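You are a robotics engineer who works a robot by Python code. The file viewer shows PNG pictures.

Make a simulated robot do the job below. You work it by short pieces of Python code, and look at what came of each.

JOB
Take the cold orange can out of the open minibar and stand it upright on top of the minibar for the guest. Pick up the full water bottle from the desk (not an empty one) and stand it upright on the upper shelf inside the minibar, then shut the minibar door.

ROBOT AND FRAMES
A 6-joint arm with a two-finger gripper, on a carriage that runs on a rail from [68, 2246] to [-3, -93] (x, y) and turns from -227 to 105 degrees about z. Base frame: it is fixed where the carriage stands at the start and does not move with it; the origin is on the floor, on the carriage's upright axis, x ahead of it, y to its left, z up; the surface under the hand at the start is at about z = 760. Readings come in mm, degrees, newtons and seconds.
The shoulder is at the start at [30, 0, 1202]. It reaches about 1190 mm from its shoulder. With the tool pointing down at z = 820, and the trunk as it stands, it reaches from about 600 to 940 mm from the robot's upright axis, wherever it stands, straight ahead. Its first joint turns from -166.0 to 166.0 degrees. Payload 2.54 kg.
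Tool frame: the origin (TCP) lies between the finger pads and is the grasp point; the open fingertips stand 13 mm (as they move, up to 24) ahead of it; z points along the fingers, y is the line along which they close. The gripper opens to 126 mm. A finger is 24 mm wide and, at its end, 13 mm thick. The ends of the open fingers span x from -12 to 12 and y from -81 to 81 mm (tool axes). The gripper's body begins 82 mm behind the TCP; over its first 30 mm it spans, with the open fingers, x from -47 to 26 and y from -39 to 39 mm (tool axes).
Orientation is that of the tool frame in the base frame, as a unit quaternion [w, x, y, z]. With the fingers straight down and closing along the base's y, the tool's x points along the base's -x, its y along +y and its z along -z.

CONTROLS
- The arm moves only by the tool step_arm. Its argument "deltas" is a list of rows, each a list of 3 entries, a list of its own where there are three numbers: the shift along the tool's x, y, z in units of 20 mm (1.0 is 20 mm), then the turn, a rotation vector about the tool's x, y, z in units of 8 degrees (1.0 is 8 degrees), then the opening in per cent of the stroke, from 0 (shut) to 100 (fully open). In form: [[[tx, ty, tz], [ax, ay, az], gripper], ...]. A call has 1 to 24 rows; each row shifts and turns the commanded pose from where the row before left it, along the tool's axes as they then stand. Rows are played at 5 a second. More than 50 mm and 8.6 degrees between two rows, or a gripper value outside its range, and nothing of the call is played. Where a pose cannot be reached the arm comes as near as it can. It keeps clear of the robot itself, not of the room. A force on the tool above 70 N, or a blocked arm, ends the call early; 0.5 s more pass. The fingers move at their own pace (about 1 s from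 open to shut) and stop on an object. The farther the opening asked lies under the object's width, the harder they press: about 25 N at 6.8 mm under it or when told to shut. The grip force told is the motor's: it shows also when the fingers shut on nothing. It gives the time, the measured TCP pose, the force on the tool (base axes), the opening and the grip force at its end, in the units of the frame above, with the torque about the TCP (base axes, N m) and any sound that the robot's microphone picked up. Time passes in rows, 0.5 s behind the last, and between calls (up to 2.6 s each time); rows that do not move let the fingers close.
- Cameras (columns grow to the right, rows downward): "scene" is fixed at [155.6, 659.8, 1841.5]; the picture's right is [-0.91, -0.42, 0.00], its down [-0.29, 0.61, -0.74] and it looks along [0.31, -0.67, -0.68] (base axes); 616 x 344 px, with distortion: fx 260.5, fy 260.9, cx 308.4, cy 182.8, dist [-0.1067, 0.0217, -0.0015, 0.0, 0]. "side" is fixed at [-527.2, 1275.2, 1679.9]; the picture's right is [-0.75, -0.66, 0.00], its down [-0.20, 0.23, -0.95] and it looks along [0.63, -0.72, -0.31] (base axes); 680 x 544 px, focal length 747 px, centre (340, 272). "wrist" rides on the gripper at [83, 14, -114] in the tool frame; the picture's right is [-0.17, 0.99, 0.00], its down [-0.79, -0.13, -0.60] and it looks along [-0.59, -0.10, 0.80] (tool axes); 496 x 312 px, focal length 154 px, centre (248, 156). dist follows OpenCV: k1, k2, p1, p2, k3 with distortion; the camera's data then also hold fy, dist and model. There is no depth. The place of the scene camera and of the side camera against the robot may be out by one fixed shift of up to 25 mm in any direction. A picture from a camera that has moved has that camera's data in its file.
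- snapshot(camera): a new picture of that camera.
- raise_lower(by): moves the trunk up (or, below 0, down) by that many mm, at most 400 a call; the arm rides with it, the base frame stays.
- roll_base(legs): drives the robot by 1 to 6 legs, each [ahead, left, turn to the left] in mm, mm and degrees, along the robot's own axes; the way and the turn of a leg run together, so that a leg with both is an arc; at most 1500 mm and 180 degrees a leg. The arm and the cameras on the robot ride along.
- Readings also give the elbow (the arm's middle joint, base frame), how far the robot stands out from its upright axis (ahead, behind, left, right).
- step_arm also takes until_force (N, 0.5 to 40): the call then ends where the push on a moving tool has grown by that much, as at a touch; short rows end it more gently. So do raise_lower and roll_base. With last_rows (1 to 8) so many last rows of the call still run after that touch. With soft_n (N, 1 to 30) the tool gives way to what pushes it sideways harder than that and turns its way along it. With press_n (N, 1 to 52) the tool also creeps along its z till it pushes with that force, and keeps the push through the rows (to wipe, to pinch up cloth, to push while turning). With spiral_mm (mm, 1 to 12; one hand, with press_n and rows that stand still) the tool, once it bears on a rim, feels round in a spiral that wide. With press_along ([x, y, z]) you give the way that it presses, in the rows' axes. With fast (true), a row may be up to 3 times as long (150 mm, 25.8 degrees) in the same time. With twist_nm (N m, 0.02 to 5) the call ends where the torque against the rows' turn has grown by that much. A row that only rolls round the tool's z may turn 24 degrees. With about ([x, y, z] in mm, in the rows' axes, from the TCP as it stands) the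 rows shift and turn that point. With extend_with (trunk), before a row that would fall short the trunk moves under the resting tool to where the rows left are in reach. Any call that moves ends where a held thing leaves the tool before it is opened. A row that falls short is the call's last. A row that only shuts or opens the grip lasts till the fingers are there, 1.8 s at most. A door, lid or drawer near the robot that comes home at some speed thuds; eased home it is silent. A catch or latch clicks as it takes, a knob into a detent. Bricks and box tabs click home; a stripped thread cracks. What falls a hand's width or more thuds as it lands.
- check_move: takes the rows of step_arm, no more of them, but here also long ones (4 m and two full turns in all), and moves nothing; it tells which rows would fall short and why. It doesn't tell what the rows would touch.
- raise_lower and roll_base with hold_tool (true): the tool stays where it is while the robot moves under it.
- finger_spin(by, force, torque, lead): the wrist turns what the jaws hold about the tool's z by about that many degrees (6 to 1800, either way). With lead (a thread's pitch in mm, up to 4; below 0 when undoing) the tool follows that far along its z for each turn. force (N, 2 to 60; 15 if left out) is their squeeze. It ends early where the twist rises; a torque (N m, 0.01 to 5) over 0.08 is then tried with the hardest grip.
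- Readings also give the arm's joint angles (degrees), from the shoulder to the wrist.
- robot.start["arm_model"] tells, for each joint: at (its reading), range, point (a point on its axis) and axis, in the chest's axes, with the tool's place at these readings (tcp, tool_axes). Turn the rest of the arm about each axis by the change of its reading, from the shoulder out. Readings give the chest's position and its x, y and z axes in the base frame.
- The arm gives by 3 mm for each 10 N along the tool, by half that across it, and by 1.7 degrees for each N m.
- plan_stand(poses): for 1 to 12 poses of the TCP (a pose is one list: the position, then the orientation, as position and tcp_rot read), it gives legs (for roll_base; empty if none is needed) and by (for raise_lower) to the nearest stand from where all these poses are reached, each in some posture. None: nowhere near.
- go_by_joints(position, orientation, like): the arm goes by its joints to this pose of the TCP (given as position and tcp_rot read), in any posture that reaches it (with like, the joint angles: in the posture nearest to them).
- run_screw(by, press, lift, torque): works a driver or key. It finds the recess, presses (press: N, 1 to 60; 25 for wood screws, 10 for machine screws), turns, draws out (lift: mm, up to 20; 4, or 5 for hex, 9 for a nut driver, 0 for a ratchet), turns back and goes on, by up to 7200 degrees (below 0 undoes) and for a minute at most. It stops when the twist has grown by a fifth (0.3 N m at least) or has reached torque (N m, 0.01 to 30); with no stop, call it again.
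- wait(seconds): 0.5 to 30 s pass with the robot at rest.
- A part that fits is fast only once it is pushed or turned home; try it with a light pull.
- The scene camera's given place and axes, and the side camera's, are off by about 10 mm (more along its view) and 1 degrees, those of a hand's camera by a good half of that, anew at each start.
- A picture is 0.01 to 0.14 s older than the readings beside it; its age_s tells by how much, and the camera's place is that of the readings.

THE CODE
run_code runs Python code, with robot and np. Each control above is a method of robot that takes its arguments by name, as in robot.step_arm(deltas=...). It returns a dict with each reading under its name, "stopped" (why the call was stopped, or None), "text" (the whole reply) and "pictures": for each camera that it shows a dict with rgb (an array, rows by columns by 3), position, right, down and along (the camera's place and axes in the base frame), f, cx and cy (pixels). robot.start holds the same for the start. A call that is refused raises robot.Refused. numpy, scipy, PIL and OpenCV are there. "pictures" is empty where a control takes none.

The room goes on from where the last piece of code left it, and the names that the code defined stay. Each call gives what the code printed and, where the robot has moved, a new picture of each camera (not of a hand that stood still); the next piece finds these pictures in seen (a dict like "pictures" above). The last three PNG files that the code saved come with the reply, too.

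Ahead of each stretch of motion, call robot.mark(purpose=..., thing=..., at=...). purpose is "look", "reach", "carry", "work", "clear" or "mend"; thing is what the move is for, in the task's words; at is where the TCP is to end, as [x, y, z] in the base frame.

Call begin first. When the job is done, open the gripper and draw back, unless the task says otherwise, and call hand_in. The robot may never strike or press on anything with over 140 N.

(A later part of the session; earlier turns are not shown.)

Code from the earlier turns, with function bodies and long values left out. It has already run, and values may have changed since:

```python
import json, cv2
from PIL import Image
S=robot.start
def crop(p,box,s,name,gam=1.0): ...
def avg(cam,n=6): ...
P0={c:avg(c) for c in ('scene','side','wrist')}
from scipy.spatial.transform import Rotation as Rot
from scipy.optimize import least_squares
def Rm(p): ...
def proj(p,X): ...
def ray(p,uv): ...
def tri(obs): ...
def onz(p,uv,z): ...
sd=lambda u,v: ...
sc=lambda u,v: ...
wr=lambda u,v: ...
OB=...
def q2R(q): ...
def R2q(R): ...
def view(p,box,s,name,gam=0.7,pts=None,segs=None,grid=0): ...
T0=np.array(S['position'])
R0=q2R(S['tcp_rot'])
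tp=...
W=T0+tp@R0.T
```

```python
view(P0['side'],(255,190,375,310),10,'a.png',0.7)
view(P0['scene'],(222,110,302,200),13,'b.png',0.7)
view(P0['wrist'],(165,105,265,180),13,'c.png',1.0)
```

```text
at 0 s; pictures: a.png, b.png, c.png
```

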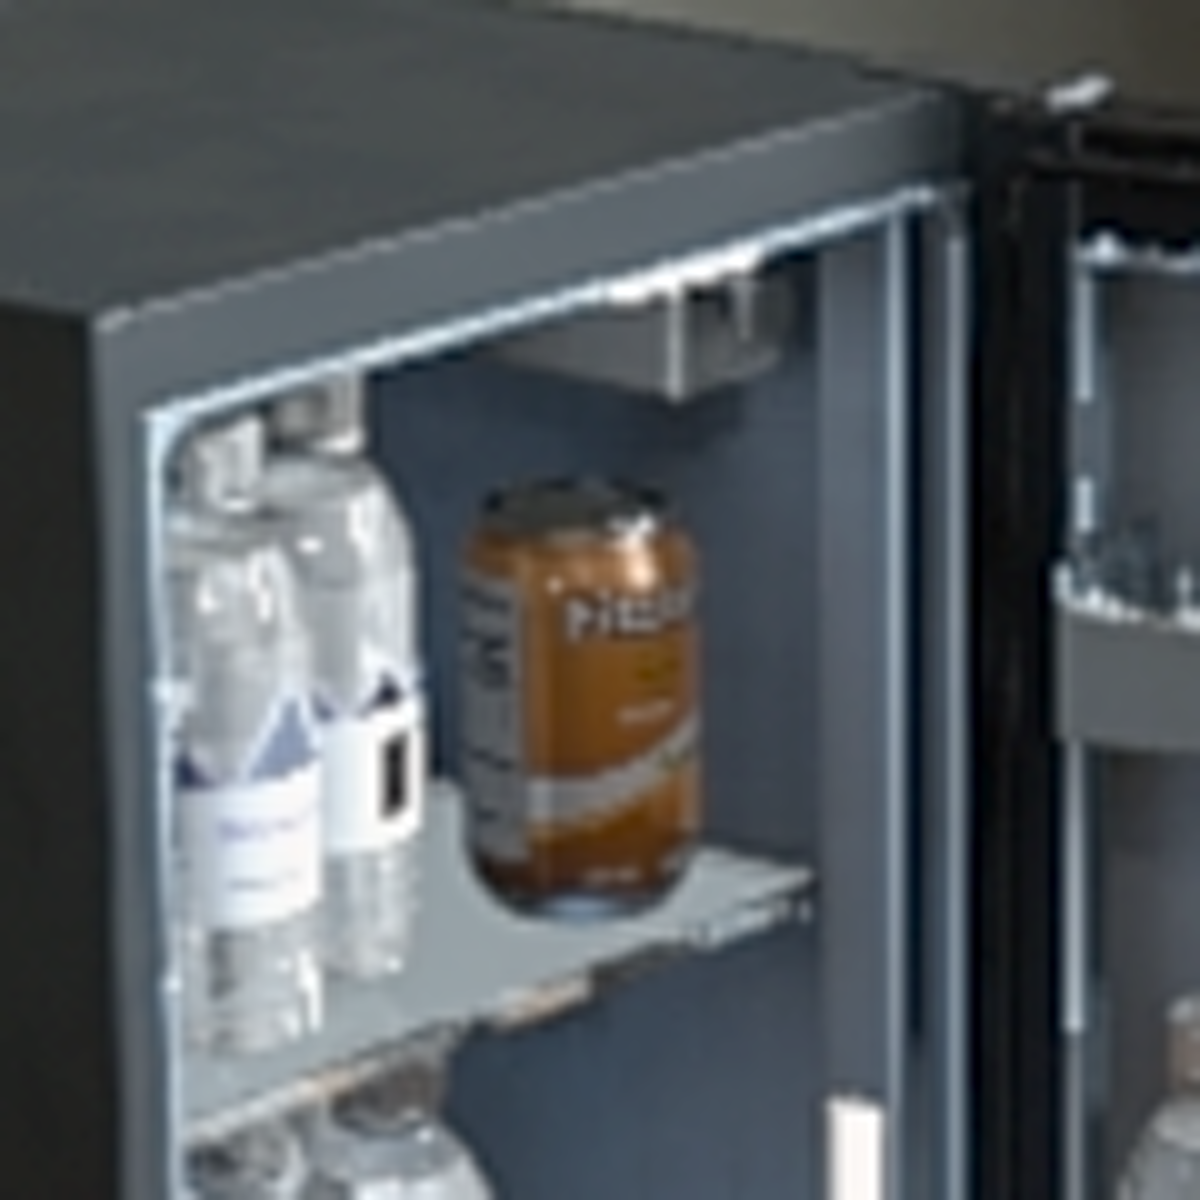

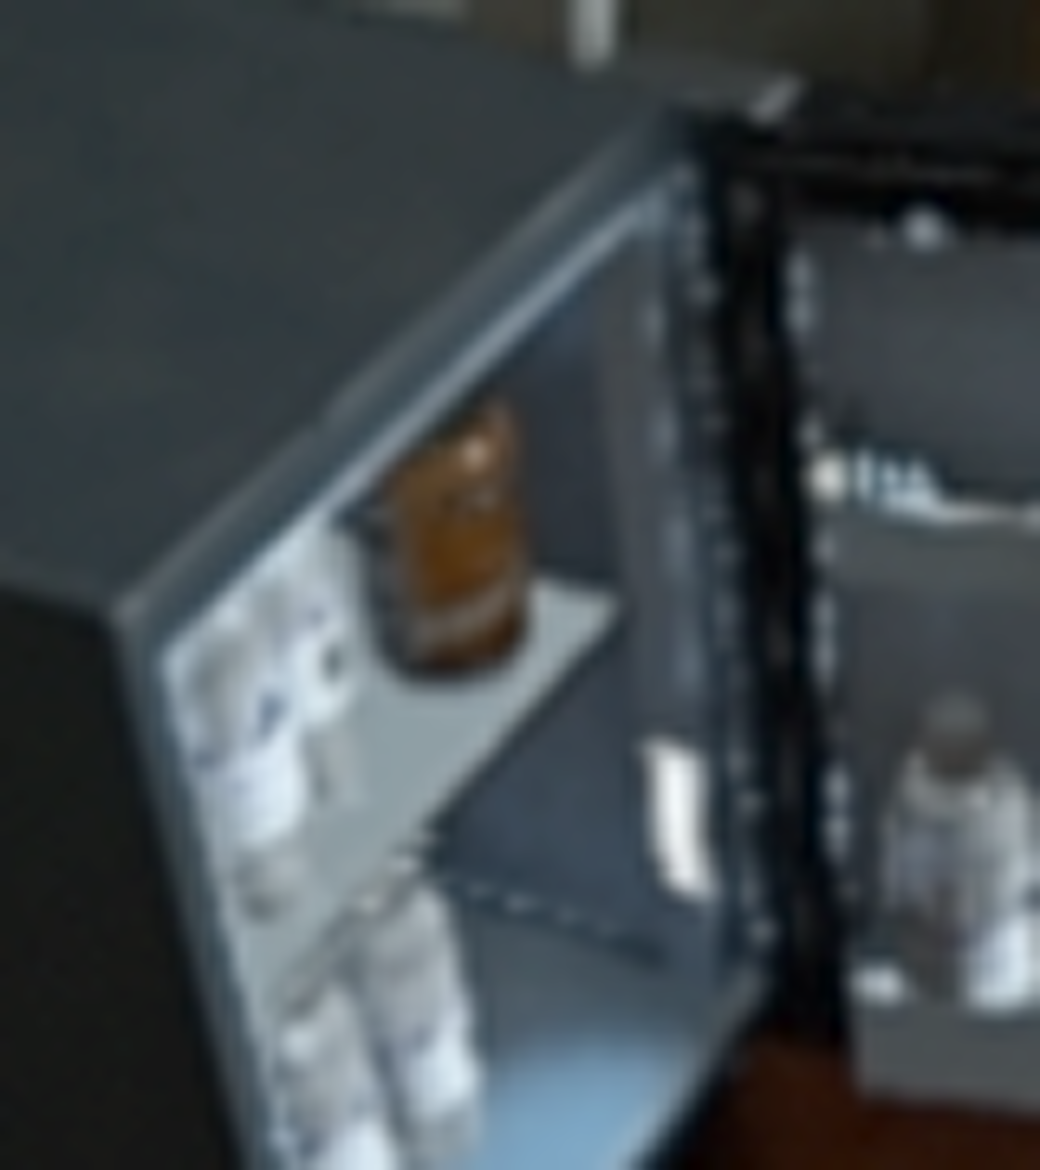

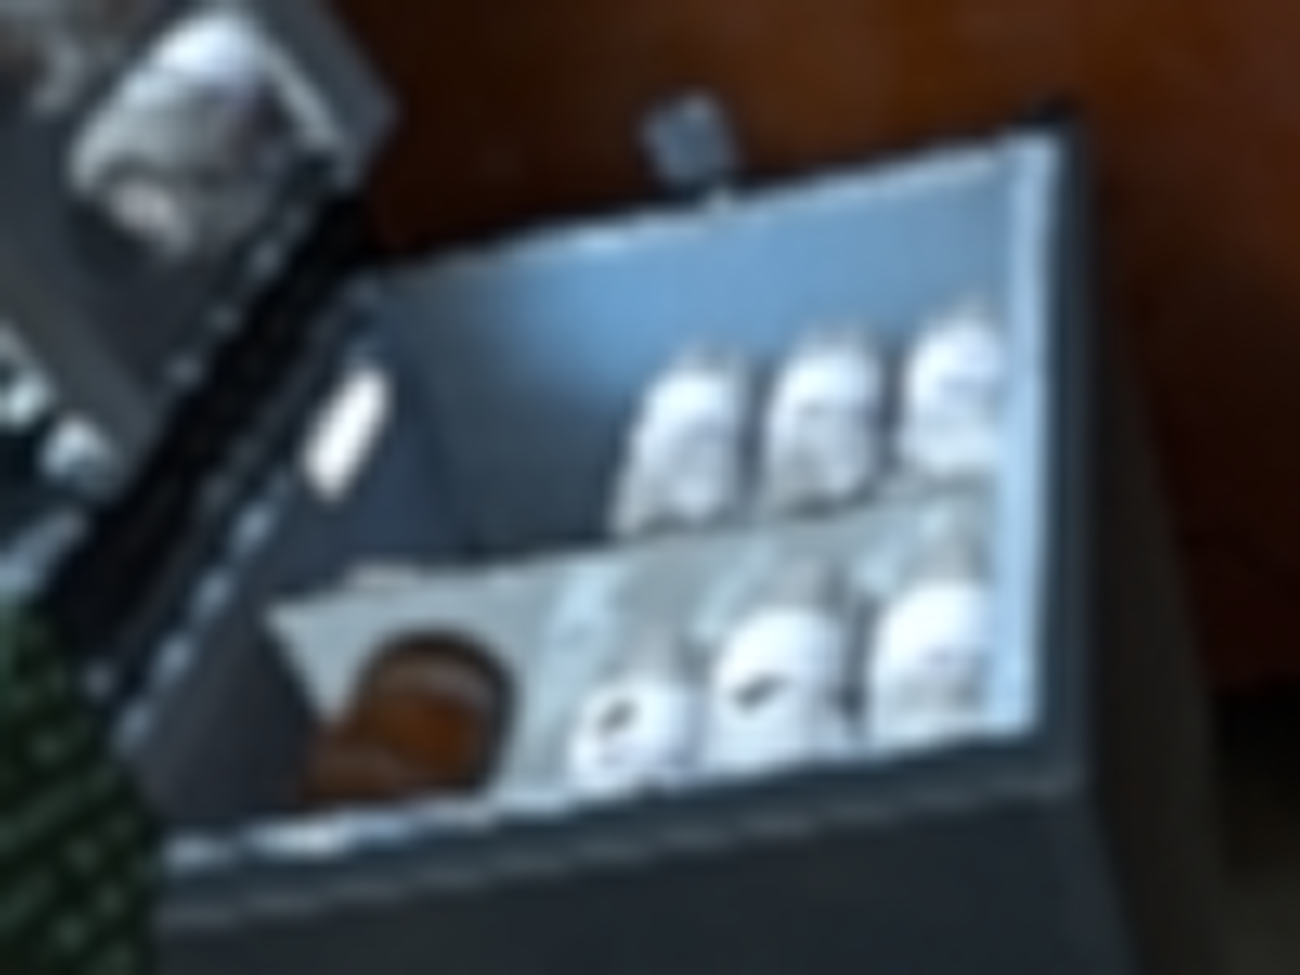

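```python
V={'side':('side',P0['side'],T0,R0),'scene':('scene',P0['scene'],T0,R0),'wrist':('wrist',P0['wrist'],T0,R0)}
sd2=lambda u,v:(255+u/10,190+v/10); sc2=lambda u,v:(222+u/13,110+v/13); wr2=lambda u,v:(165+u/13,105+v/13)
OB['TFL']=dict(side=sd2(95,318),scene=sc2(115,608),wrist=wr2(1085,780))
OB['shR']=dict(side=sd2(812,873),scene=sc2(620,597),wrist=wr2(268,610))
OB['opTL']=dict(side=sd2(146,415),scene=sc2(158,657),wrist=wr2(1035,730))
OB['lamp']=dict(side=sd(722,568),scene=sc2(678,815),wrist=wr2(348,430))
OB['hinge']=dict(side=sd2(1080,93),scene=sc2(775,98))
OB['deskBL']=dict(scene=(278/2.5,749/2.5),side=(-2,441))
OB['deskFL']=dict(wrist=(1078/3,138/3))
OB['foot']=dict(side=sd(452,918),scene=sc(603,858))
OB.pop('TFR')
sd3=lambda u,v:(285+u/9,v/9); sc3=lambda u,v:(240+u/9,v/9); wr3=lambda u,v:(100+u/5,100+v/5)
TOB={'k+':dict(side=sd3(258,752),scene=sc3(247,818),wrist=wr3(1308,348)),
'k-':dict(side=sd3(655,718),scene=sc3(492,648),wrist=wr3(175,485)),
't++':dict(side=sd3(250,1005),wrist=wr3(1137,127)),
't+-':dict(side=sd3(655,962),scene=sc3(497,825),wrist=wr3(325,252)),
't-+':dict(wrist=wr3(1119,240)),
't--':dict(side=sd3(588,957),scene=sc3(432,812),wrist=wr3(385,345)),
'led':dict(side=sd3(493,397),scene=sc3(412,452))}
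def corr(v,c):
    cam,p,T,R=v; q=dict(p)
    if cam=='wrist': dp=R@c['wrist'][:3]; dR=Rot.from_rotvec(R@np.radians(c['wrist'][3:])).as_matrix()
    else: dp=c[cam][:3]+c['common']; dR=Rot.from_rotvec(np.radians(c[cam][3:])).as_matrix()
    q['position']=p['position']+dp
    for k in('right','down','along'): q[k]=dR@p[k]
    return q
def Rz(a): return Rot.from_euler('z',a,degrees=True).as_matrix()
def BA(verbose=True):
    boxk=['TFL','TBL','TBR','BFL','TFR']
    free=[k for k in OB if k not in boxk and len(OB[k])>1]
    x0=dict(side=np.zeros(6),scene=np.zeros(6),wrist=np.zeros(6),common=np.zeros(3),box=np.array([733,93,1250,0,340,350,445.]),g=np.array([15,62,-30,70,13,12.]),led=np.array([26,0,-120.]))
    for k in free: x0[k]=tri([(V[v][1],np.array(uv)) for v,uv in OB[k].items()])[0]
    keys=list(x0); idx=np.cumsum([0]+[len(x0[k]) for k in keys])
    un=lambda x:{k:x[idx[i]:idx[i+1]] for i,k in enumerate(keys)}
    def pts(c):
        b=c['box']; Rb=Rz(b[3]); W={k:c[k] for k in free}
        W['TFL']=b[:3]; W['TBL']=b[:3]+Rb@[b[4],0,0]; W['TBR']=b[:3]+Rb@[b[4],-b[5],0]; W['BFL']=b[:3]-[0,0,b[6]];W['TFR']=b[:3]+Rb@[0,-b[5],0]
        g=c['g']; G={'k+':[g[0],g[1],g[2]],'k-':[g[0],-g[1],g[2]],'t++':[g[5],g[3],g[4]],'t+-':[g[5],-g[3],g[4]],'t-+':[-g[5],g[3],g[4]],'t--':[-g[5],-g[3],g[4]],'led':c['led']}
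        return W,G
    def res(x,show=False):
        c=un(x); C={k:corr(v,c) for k,v in V.items()}; W,G=pts(c); r=[]
        for k in W:
            for v,uv in OB.get(k,{}).items():
                e=proj(C[v],W[k])[0]-uv; r+=list(e/0.6)
                if show and np.abs(e).max()>1.0: print('  ',k,v,e.round(1))
        for k in G:
            for v,uv in TOB[k].items():
                e=proj(C[v],V[v][2]+V[v][3]@np.array(G[k]))[0]-uv; r+=list(e/(1.2 if V[v][0]=='wrist' else 0.6))
                if show and np.abs(e).max()>1.0: print('  ',k,v,e.round(1))
        for k in('side','scene'): r+=list(c[k][:3]/8)+list(c[k][3:]/0.65)
        r+=list(c['wrist'][:3]/4)+list(c['wrist'][3:]/0.4)+list(c['common']/11)
        r+=[(c['g'][4]-12.5)/1,(c['g'][5]-11.5)/1,(c['deskBL'][2]-760)/8]
        return np.array(r)
    s=least_squares(res,np.concatenate([x0[k] for k in keys]),loss='soft_l1',f_scale=1.5)
    c=un(s.x); W,G=pts(c); sg=un(np.sqrt(np.diag(np.linalg.inv(s.jac.T@s.jac))))
    if verbose:
        res(s.x,True)
        for k in c: print(k,c[k].round(1),'+-',sg[k].round(1))
    return c,W,{k:corr(v,c) for k,v in V.items()}
np.set_printoptions(suppress=True,linewidth=150)
cal,Wp,C=BA()
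```

```text
BFL wrist [1.  1.3]
   t+- wrist [ 1.4 -0.4]
side [-3.5  2.9  4.3  0.1 -0.3 -0.3] +- [6.7 6.8 7.3 0.2 0.2 0.3]
scene [  2.3   1.8 -16.7  -0.1  -0.2  -0.4] +- [5.6 5.9 7.9 0.2 0.2 0.3]
wrist [-6.3  2.2  9.8 -0.  -0.   0.2] +- [1.3 0.8 2.  0.2 0.2 0.2]
common [ -2.   10.3 -14.1] +- [7.1 8.5 8.2]
box [ 736.8   95.9 1242.3    1.5  328.   345.1  445.2] +- [3.4 2.6 3.  0.5 4.5 4.3 3.9]
g [ 12.4  66.8 -42.   70.7  12.1  11.4] +- [0.9 1.1 1.5 1.1 1.  0.5]
led [  28.5    6.2 -114.3] +- [4.6 6.  2. ]
doorT [ 400.9 -347.9 1238.2] +- [2.8 5.3 3.6]
cap [532.4 443.8 931.3] +- [3.1 3.5 4.8]
lamp [ 771.  -219.6  912.8] +- [5.6 5.9 6.1]
tab [722.1 -80.2 780.1] +- [5.1 4.8 6.8]
dcap4 [ 463.7 -278.1 1004.2] +- [3.3 5.  5.1]
shR [ 794.5 -230.3 1009.2] +- [5.7 6.  5.5]
opTL [ 737.2   81.  1216.1] +- [3.7 2.9 3.3]
hinge [ 708.3 -241.2 1244.5] +- [7.2 9.3 4.5]
deskBL [1092.8  641.8  761.3] +- [7.8 6.1 6. ]
foot [744.7  81.9 764.1] +- [6.6 5.9 7.4]
at 0 s; pictures: none, as the robot has not moved
```

```python
def T3(**o):
    X,r=tri([(C[c],np.array(uv)) for c,uv in o.items()]); return X.round(0),r
print('U hinge-side bottom',T3(side=sd(803,375),scene=sc(815,395),wrist=wr(590,430)))
print('U free bottom',T3(side=sd(1183,428),scene=sc(1146,420),wrist=wr(368,175)))
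print('U free top',T3(side=sd(1183,368),scene=sc(1148,382),wrist=wr(340,180)))
print('L hinge bottom',T3(side=sd(798,728),scene=sc(830,622),wrist=wr(662,335)))
print('L free bottom',T3(side=sd(1167,800),scene=sc(1120,657),wrist=wr(521,132)))
print('barcode3',T3(side=sd2(397,775),scene=sc2(332,662),wrist=wr2(618,716)))
def cyl(c,r,z0,z1,n=24,vert=True):
    a=np.linspace(0,2*np.pi,n+1); s=[]
    for z in(z0,z1):
        Q=np.stack([c[0]+r*np.cos(a),c[1]+r*np.sin(a),0*a+z],1); s+=[(Q[i],Q[i+1]) for i in range(n)]
    return s
for v,uv in (('side',sd2(583,880)),('scene',sc2(452,630)),('wrist',wr2(440,690))): print(v,onz(C[v],uv,1012).round(0))
print(T3(side=sd2(583,880),scene=sc2(452,630),wrist=wr2(440,690)))
can=tri([(C[c],np.array(uv)) for c,uv in dict(side=sd2(583,880),scene=sc2(452,630),wrist=wr2(440,690)).items()])[0]
sg=cyl(can,33,1018,1112)+cyl(can,26,1009,1124)
view(C['side'],(255,190,375,310),10,'a.png',0.7,segs=sg)
view(C['scene'],(222,110,302,200),13,'b.png',0.7,segs=sg)
view(C['wrist'],(165,105,265,180),13,'c.png',1.0,segs=sg)
```

```text
U hinge-side bottom (array([ 671., -188., 1082.]), [[0.1, 0.6], [-0.4, -0.8], [0.1, -0.6]])
U free bottom (array([ 422., -264., 1079.]), [[0.4, 0.0], [-0.3, -0.1], [0.0, -0.2]])
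U free top (array([ 421., -257., 1121.]), [[-0.0, 0.1], [-0.1, -0.1], [-0.1, -0.2]])
L hinge bottom (array([ 671., -184.,  830.]), [[0.2, -0.1], [-0.4, 0.1], [-0.2, -0.2]])
L free bottom (array([ 419., -255.,  825.]), [[-0.6, -0.0], [0.1, 0.1], [-0.3, -0.1]])
barcode3 (array([ 824.,  -91., 1067.]), [[-0.2, -0.2], [-0.1, 0.1], [-0.2, -0.1]])
side [ 835. -177. 1012.]
scene [ 841. -184. 1012.]
wrist [ 840. -178. 1012.]
(array([ 839., -180., 1012.]), [[-0.2, -0.6], [-0.2, 0.5], [-0.4, -0.0]])
at 0 s; pictures: a.png, b.png, c.png
```

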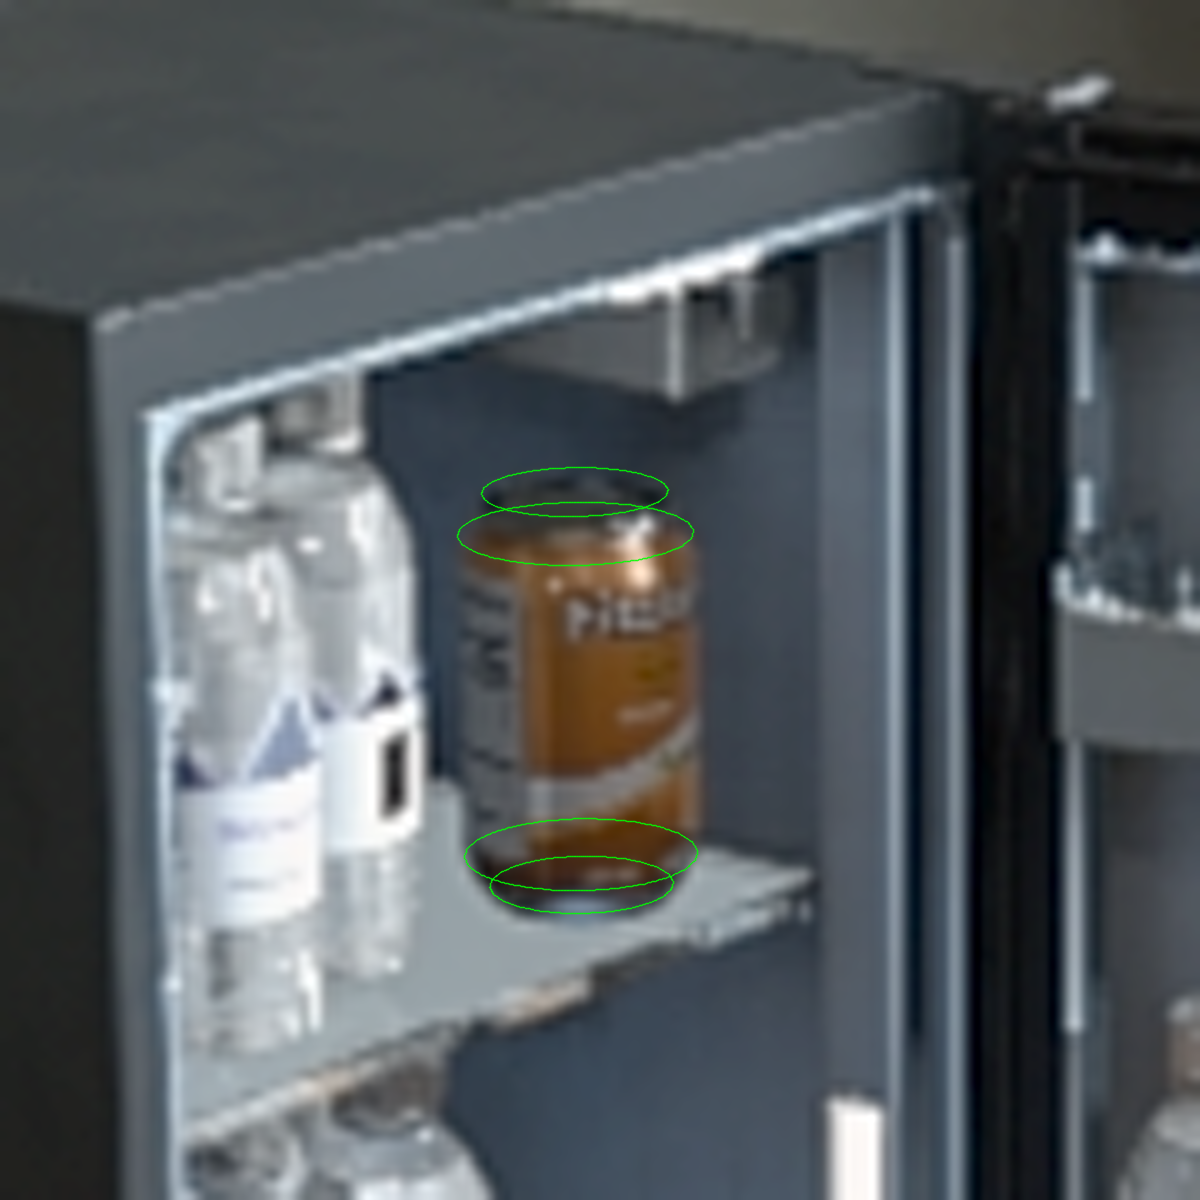

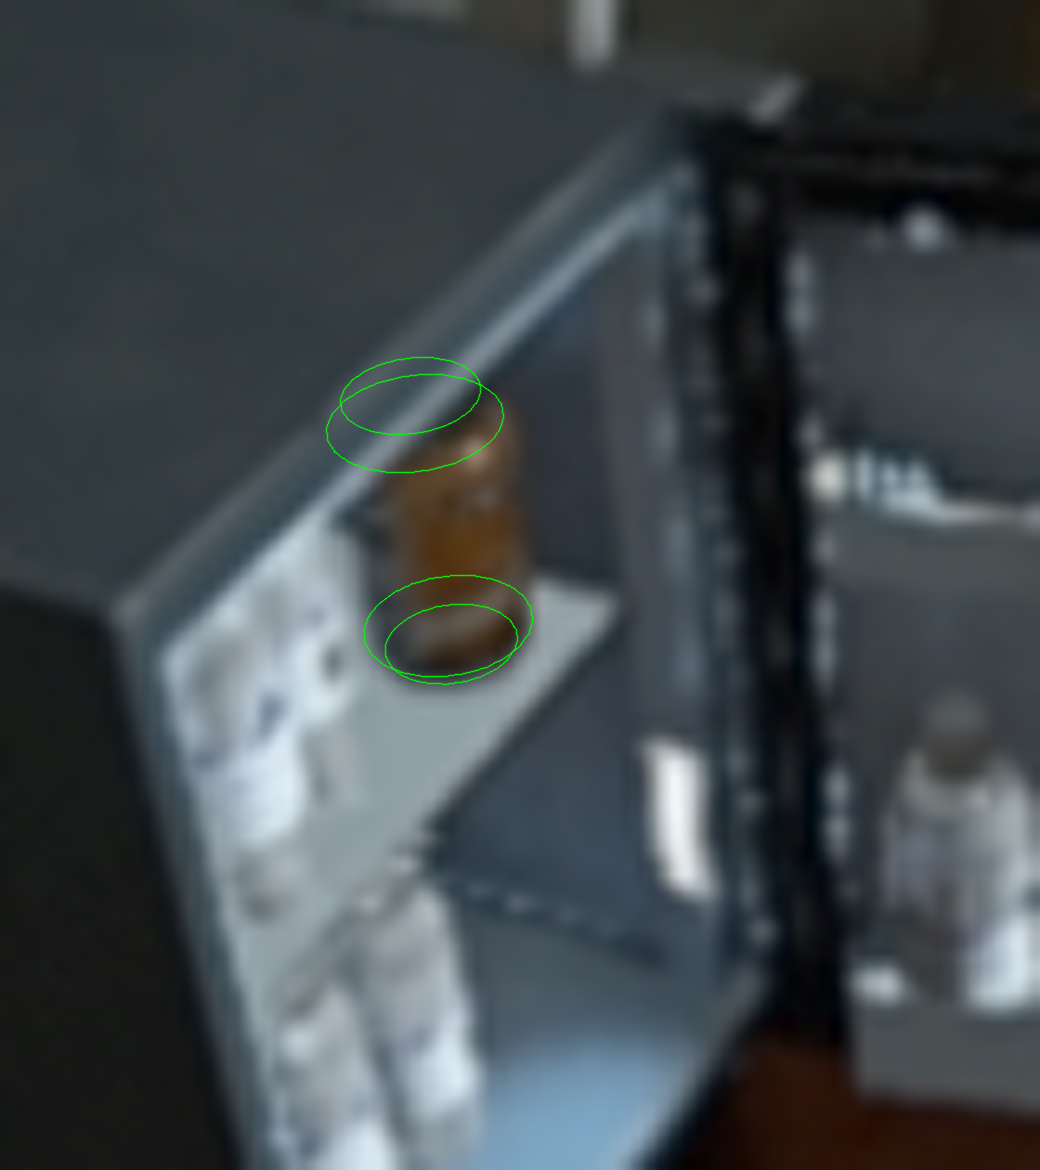

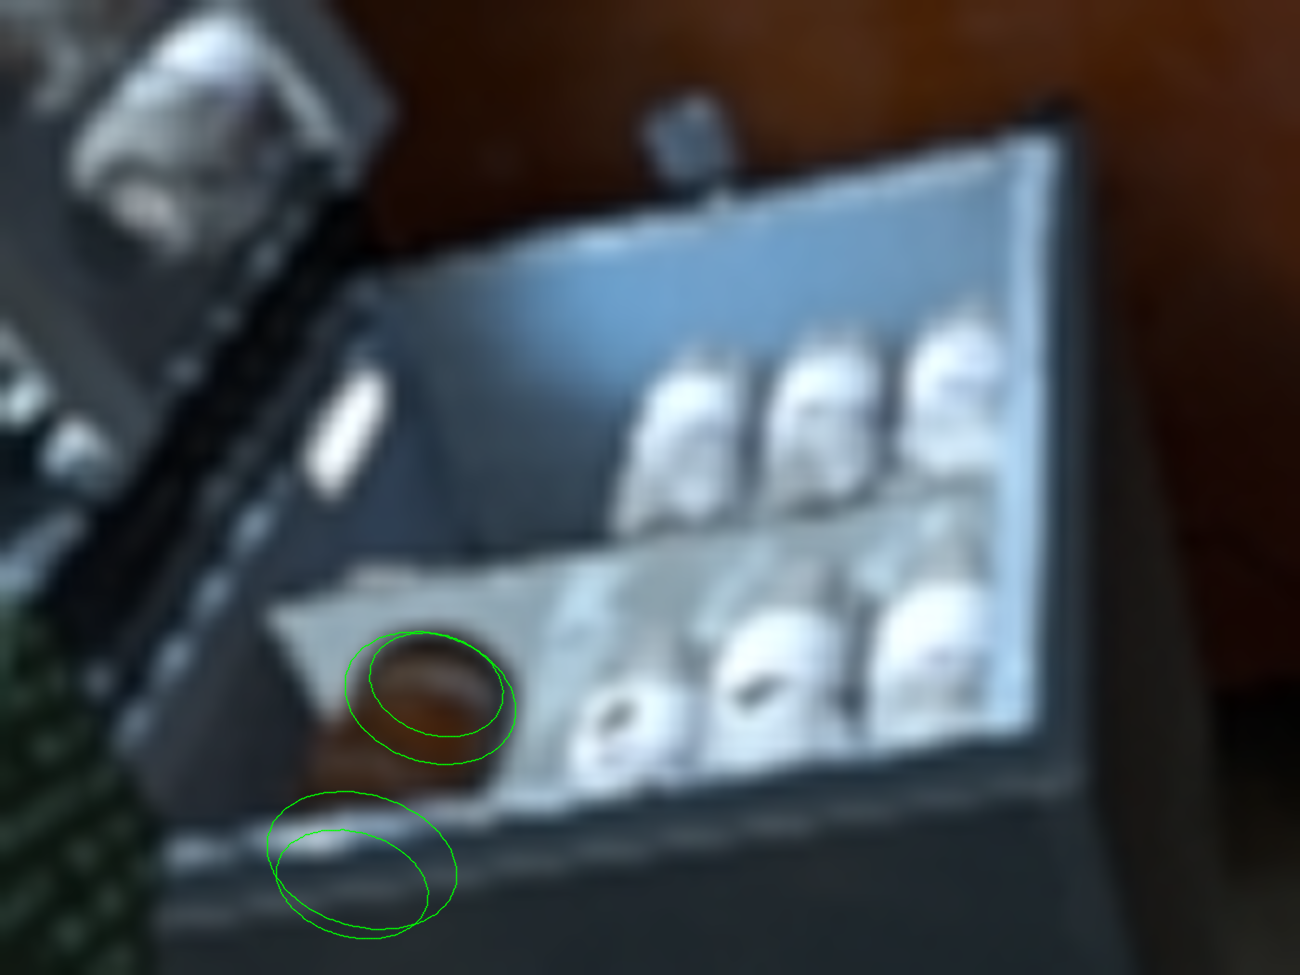

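```python
def ori(yaw,pitch,roll=0):
    # pitch: degrees below level; camera (tool +x) underneath
    y,p=np.radians([yaw,pitch]); z=np.array([np.cos(p)*np.cos(y),np.cos(p)*np.sin(y),-np.sin(p)]); Y=np.array([-np.sin(y),np.cos(y),0])
    return np.stack([np.cross(Y,z),Y,z],1)@Rz(roll)
def ik(T,R,zs=1202,sh=(30,0)):
    w=np.array(T)-235.7*R[:,2]; d=w[:2]-sh; az=np.arctan2(d[1],d[0]); r=np.hypot(*d)-100; h=w[2]-zs; D=np.hypot(r,h)
    a=np.arccos((447.2**2+D*D-412.8**2)/(2*447.2*D)); j2=np.pi/2-np.arctan2(h,r)-a
    j3=np.arctan2(r-447.2*np.sin(j2),h-447.2*np.cos(j2))
    L=Rz(-np.degrees(az))@R; z=L[:,2]; j5=np.arccos(z[0]); j4=np.arctan2(z[1],-z[2])
    M=(Rot.from_euler('x',j4).as_matrix()@ori(0,np.degrees(j5))).T@L; j6=np.arctan2(M[1,0],M[0,0])
    return np.degrees([-az,j2,j3,j4,j5,j6]).round(0)
def rows_from(T,R,poses):
    rows=[]
    for (T2,R2,g) in poses:
        T2=np.array(T2,float)
        rows.append([(R.T@(T2-T)/20).tolist(),(np.degrees(Rot.from_matrix(R.T@R2).as_rotvec())/8).tolist(),float(g)]); T,R=T2,R2
    return rows
print(ik(T0,R0))
def ony(p,uv,y):
    d=ray(p,uv); return p['position']+d*(y-p['position'][1])/d[1]
def onx(p,uv,x):
    d=ray(p,uv); return p['position']+d*(x-p['position'][0])/d[0]
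b=ony(C['side'],sd2(780,368),-231); print('thermo',b.round(),onz(C['side'],sd2(678,402),b[2]).round())
print('desk front',[onz(C['side'],(u/2,v/2),760).round() for u,v in((250,1085),(600,915),(1003,687))],onz(C['wrist'],(1078/3,138/3),760).round())
print('curtain',[onz(C['scene'],(u/2.5,v/2.5),20).round() for u,v in((955,528),(870,500))],[onz(C['wrist'],(u/3,v/3),20).round() for u,v in((352,168),(325,125))])
print('platform',T3(side=(895/2,782/2),scene=(921/2.5,680/2.5)),T3(side=(1203/2,890/2),scene=(1157/2.5,755/2.5)))
key={'pre':([715,-138,1112],ori(-18,20)),'can':([835,-177,1068],ori(-18,20)),'out':([680,-110,1100],ori(-18,20)),'top':([815,-90,1305],ori(-8,20)),
'preb':([470,360,860],ori(55,20)),'bot':([532,444,835],ori(55,20)),'mid':([620,150,1000],ori(15,20)),
'door0':([440,-380,1200],ori(0,90)),'door1':([420,-150,1200],ori(0,90)),'door2':([680,50,1200],ori(0,90))}
for dz in (0,200,280,350):
    print(dz)
    for k,(T,R) in key.items(): print('  ',k,ik(T,R,1202-dz))
r=robot.check_move(deltas=rows_from(T0,R0,[(np.array(T)+[0,0,280],R,70) for T,R in list(key.values())[:7]])); print(r['text'])
```

```text
[-16.  -3.  73.   0.  90.  16.]
thermo [ 807. -231. 1155.] [ 804. -185. 1155.]
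desk front [array([550., 660., 760.]), array([503., 233., 760.]), array([ 478., -634.,  760.])] [515. 659. 760.]
curtain [array([  202., -1046.,    20.]), array([  535., -1053.,    20.])] [array([  318., -1000.,    20.]), array([  214., -1007.,    20.])]
platform (array([ 152.,  197., 1024.]), [[-2.5, 1.0], [1.3, -0.7]]) (array([-148.,  187., 1022.]), [[0.6, -0.4], [-0.3, 0.2]])
0
   pre [  8.  32. 160. -25.  22.  26.]
   can [ 10.  45. 153. -20.  21.  21.]
   out [  5.  32. 166. -31.  23.  33.]
   top [  6.  18. 126.  -6.  20.   6.]
   preb [ -30.   75. -155.   50.   32.  -54.]
   bot [ -35.   74. -170.   43.   28.  -47.]
   mid [ -14.   50. -172.    3.   20.   -3.]
   door0 [ 43.  13. 119.   0.  90. -43.]
   door1 [ 21.  -5. 121.   0.  90. -21.]
   door2 [ -4.  24. 115.  -0.  90.   4.]
200
   pre [  8.   7. 128. -25.  22.  26.]
   can [ 10.  24. 129. -20.  21.  21.]
   out [  5.   3. 130. -31.  23.  33.]
   top [ 6.  8. 98. -6. 20.  6.]
   preb [ -30.   38. -178.   50.   32.  -54.]
   bot [-35.  44. 173.  43.  28. -47.]
   mid [-14.  11. 151.   3.  20.  -3.]
   door0 [ 43.   6.  92.   0.  90. -43.]
   door1 [ 21. -12.  90.   0.  90. -21.]
   door2 [-4. 18. 89. -0. 90.  4.]
280
   pre [  8.   1. 115. -25.  22.  26.]
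   can [ 10.  18. 119. -20.  21.  21.]
   out [  5.  -3. 117. -31.  23.  33.]
   top [ 6.  7. 87. -6. 20.  6.]
   preb [-30.  21. 166.  50.  32. -54.]
   bot [-35.  31. 162.  43.  28. -47.]
   mid [-14.  -1. 134.   3.  20.  -3.]
   door0 [ 43.   7.  80.   0.  90. -43.]
   door1 [ 21. -11.  79.   0.  90. -21.]
   door2 [-4. 20. 77. -0. 90.  4.]
350
   pre [  8.  -2. 105. -25.  22.  26.]
   can [ 10.  15. 109. -20.  21.  21.]
   out [  5.  -7. 106. -31.  23.  33.]
   top [ 6.  9. 77. -6. 20.  6.]
   preb [-30.   7. 150.  50.  32. -54.]
   bot [-35.  20. 150.  43.  28. -47.]
   mid [-14.  -8. 121.   3.  20.  -3.]
   door0 [ 43.   9.  70.   0.  90. -43.]
   door1 [ 21.  -9.  70.   0.  90. -21.]
   door2 [-4. 23. 65. -0. 90.  4.]
every row is in reach
at 0 s; pictures: scene, wrist, side
```

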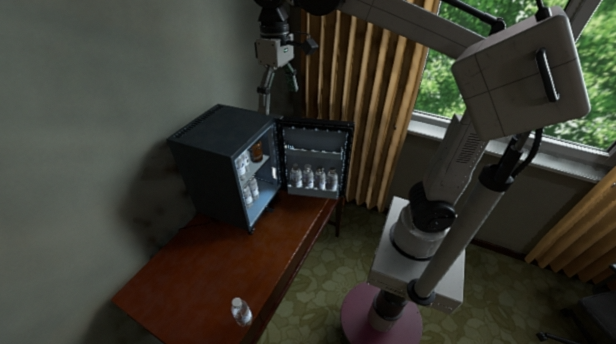

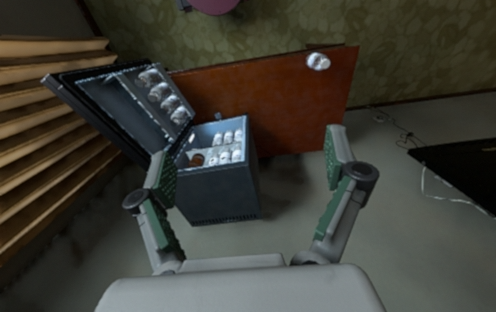

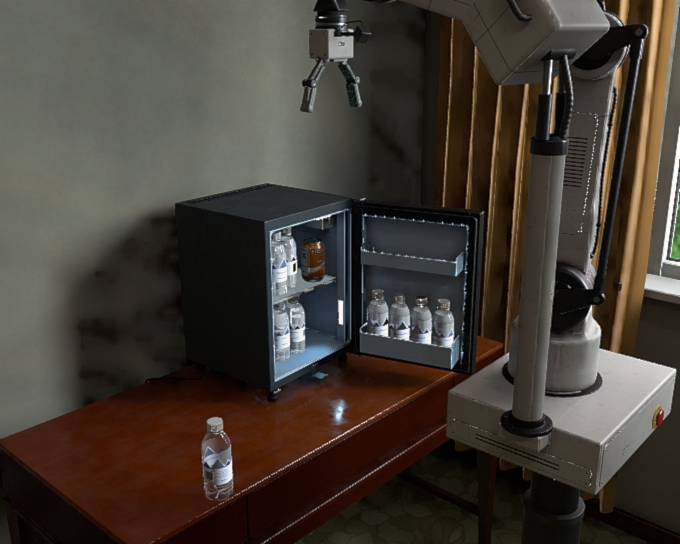

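```python
def show(r):
    global last
    last=r
    print({k:r.get(k) for k in('stopped','clock','position','tcp_rot','wrist_force','moment','finger_gap','grasp_force','joint angles','chest position')})
    ex=[k for k in r if k not in S]
    if ex: print({k:r[k] for k in ex})
def pose(): return np.array(last['position']),q2R(last['tcp_rot'])
def addviews(tag,cams=('side','scene','wrist')):
    T,R=pose()
    for c in cams:
        V[c+tag]=(c,avg(c,5),T,R); C[c+tag]=corr(V[c+tag],cal)
robot.mark(purpose='reach',thing='cold orange can',at=[835,-177,1068])
r=robot.raise_lower(by=-290); show(r); print(r['text'])
addviews('1')
view(C['wrist1'],(0,0,496,312),3,'a.png',0.8)
```

```text
{'stopped': None, 'clock': 4.0, 'position': [484.3, 134.5, 1244.6], 'tcp_rot': [0.0, 0.0, 1.0, 0.001], 'wrist_force': [-0.9, -0.1, 0.7], 'moment': [0.01, 0.0, 0.0], 'finger_gap': 124.5, 'grasp_force': 0.0, 'joint angles': [-16.5, -2.5, 0.0, 72.6, 0.0, 90.0, 16.5], 'chest position': [-0.1, -0.1, 911.0]}
clock: 4.0
position: [484.3, 134.5, 1244.6]
tcp_rot: [0.0, 0.0, 1.0, 0.001]
wrist_force: [-0.9, -0.1, 0.7]
moment: [0.01, 0.0, 0.0]
finger_gap: 124.5
grasp_force: 0.0
joint angles: [-16.5, -2.5, 0.0, 72.6, 0.0, 90.0, 16.5]
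elbow: [7.2, -3.2, 1358.0]
trunk travel left (down, up): [-132.0, 358.0]
robot x, y, heading: [-2.8, -0.2, 0.1]
stands out: [531.0, 238.0, 2480.0, 327.0]
chest position: [-0.1, -0.1, 911.0]
chest axes: [[1.0, 0.0, 0.0], [0.0, 1.0, 0.0], [0.0, 0.0, 1.0]]
at 4 s; pictures: scene, wrist, side, a.png
```

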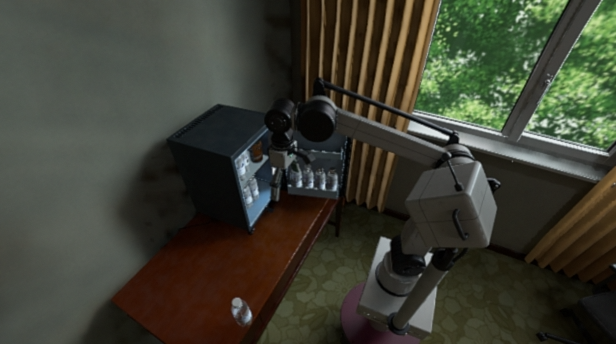

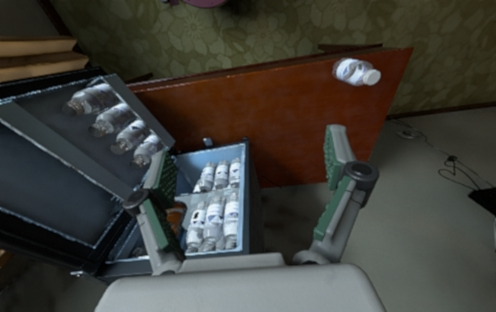

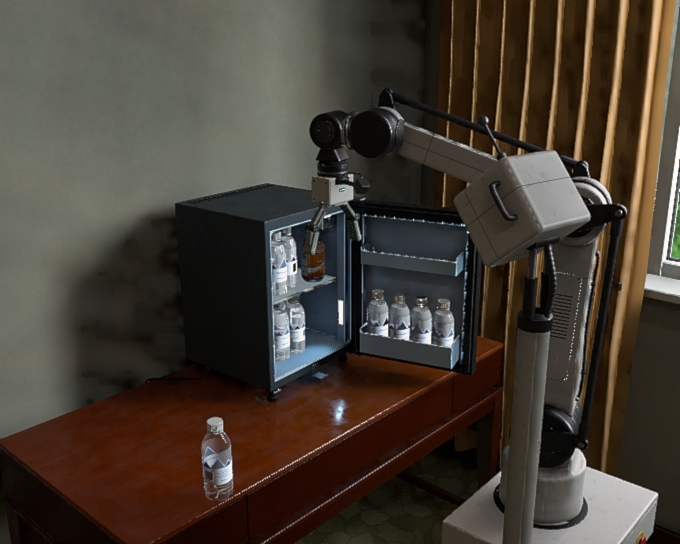

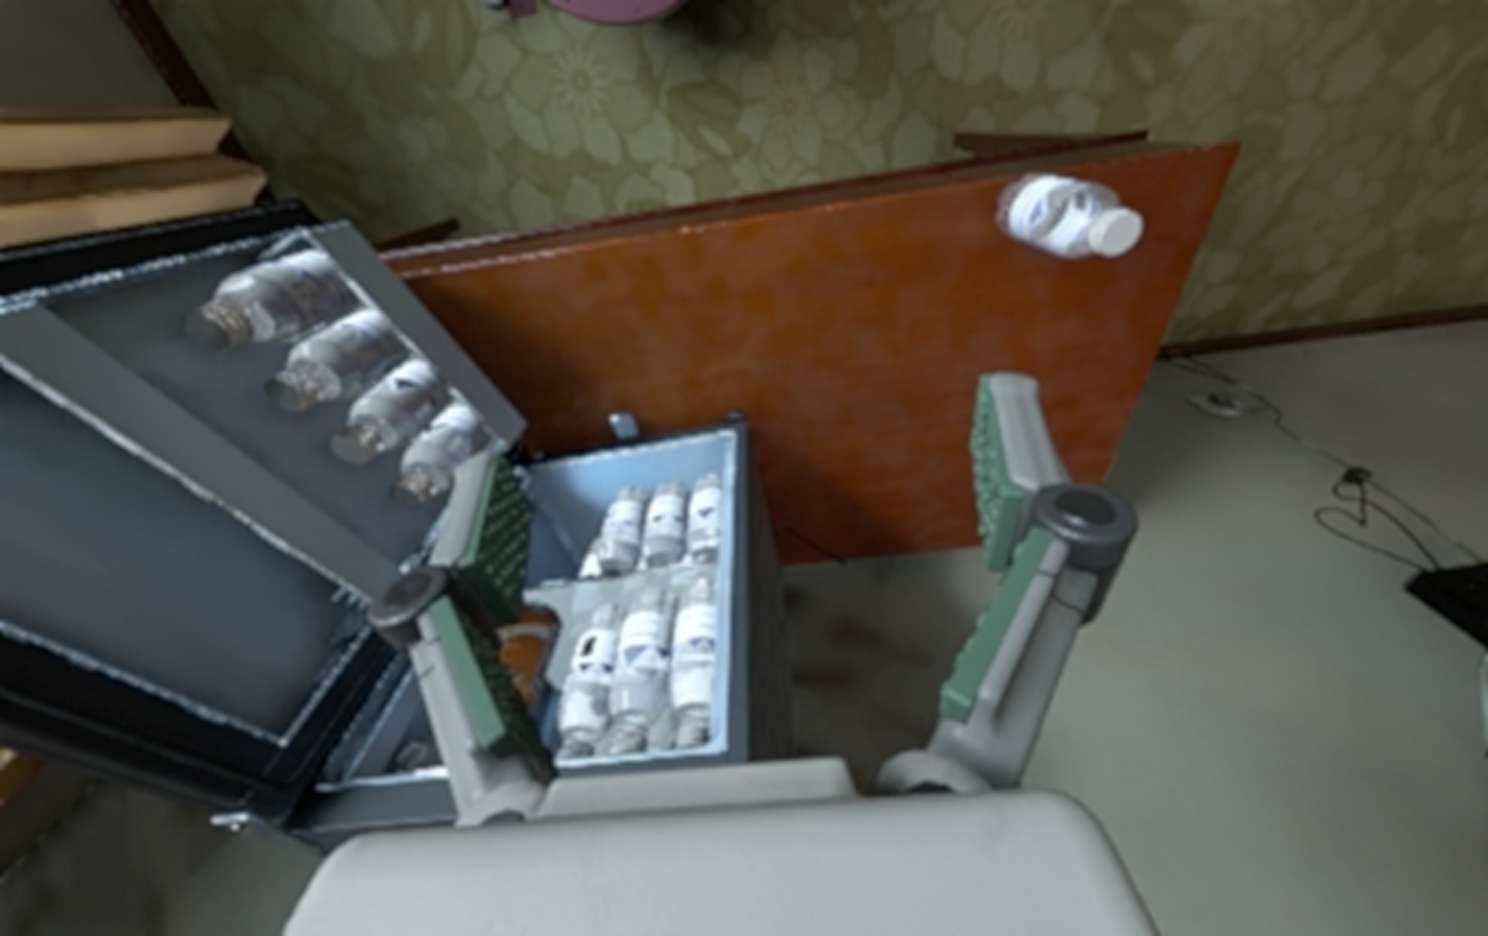

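```python
view(C['side1'],(295,95,415,265),7,'a.png')
view(C['scene1'],(255,90,345,210),9,'b.png')
view(C['wrist1'],(60,125,260,290),7,'c.png',0.9)
```

```text
at 4 s; pictures: a.png, b.png, c.png
```

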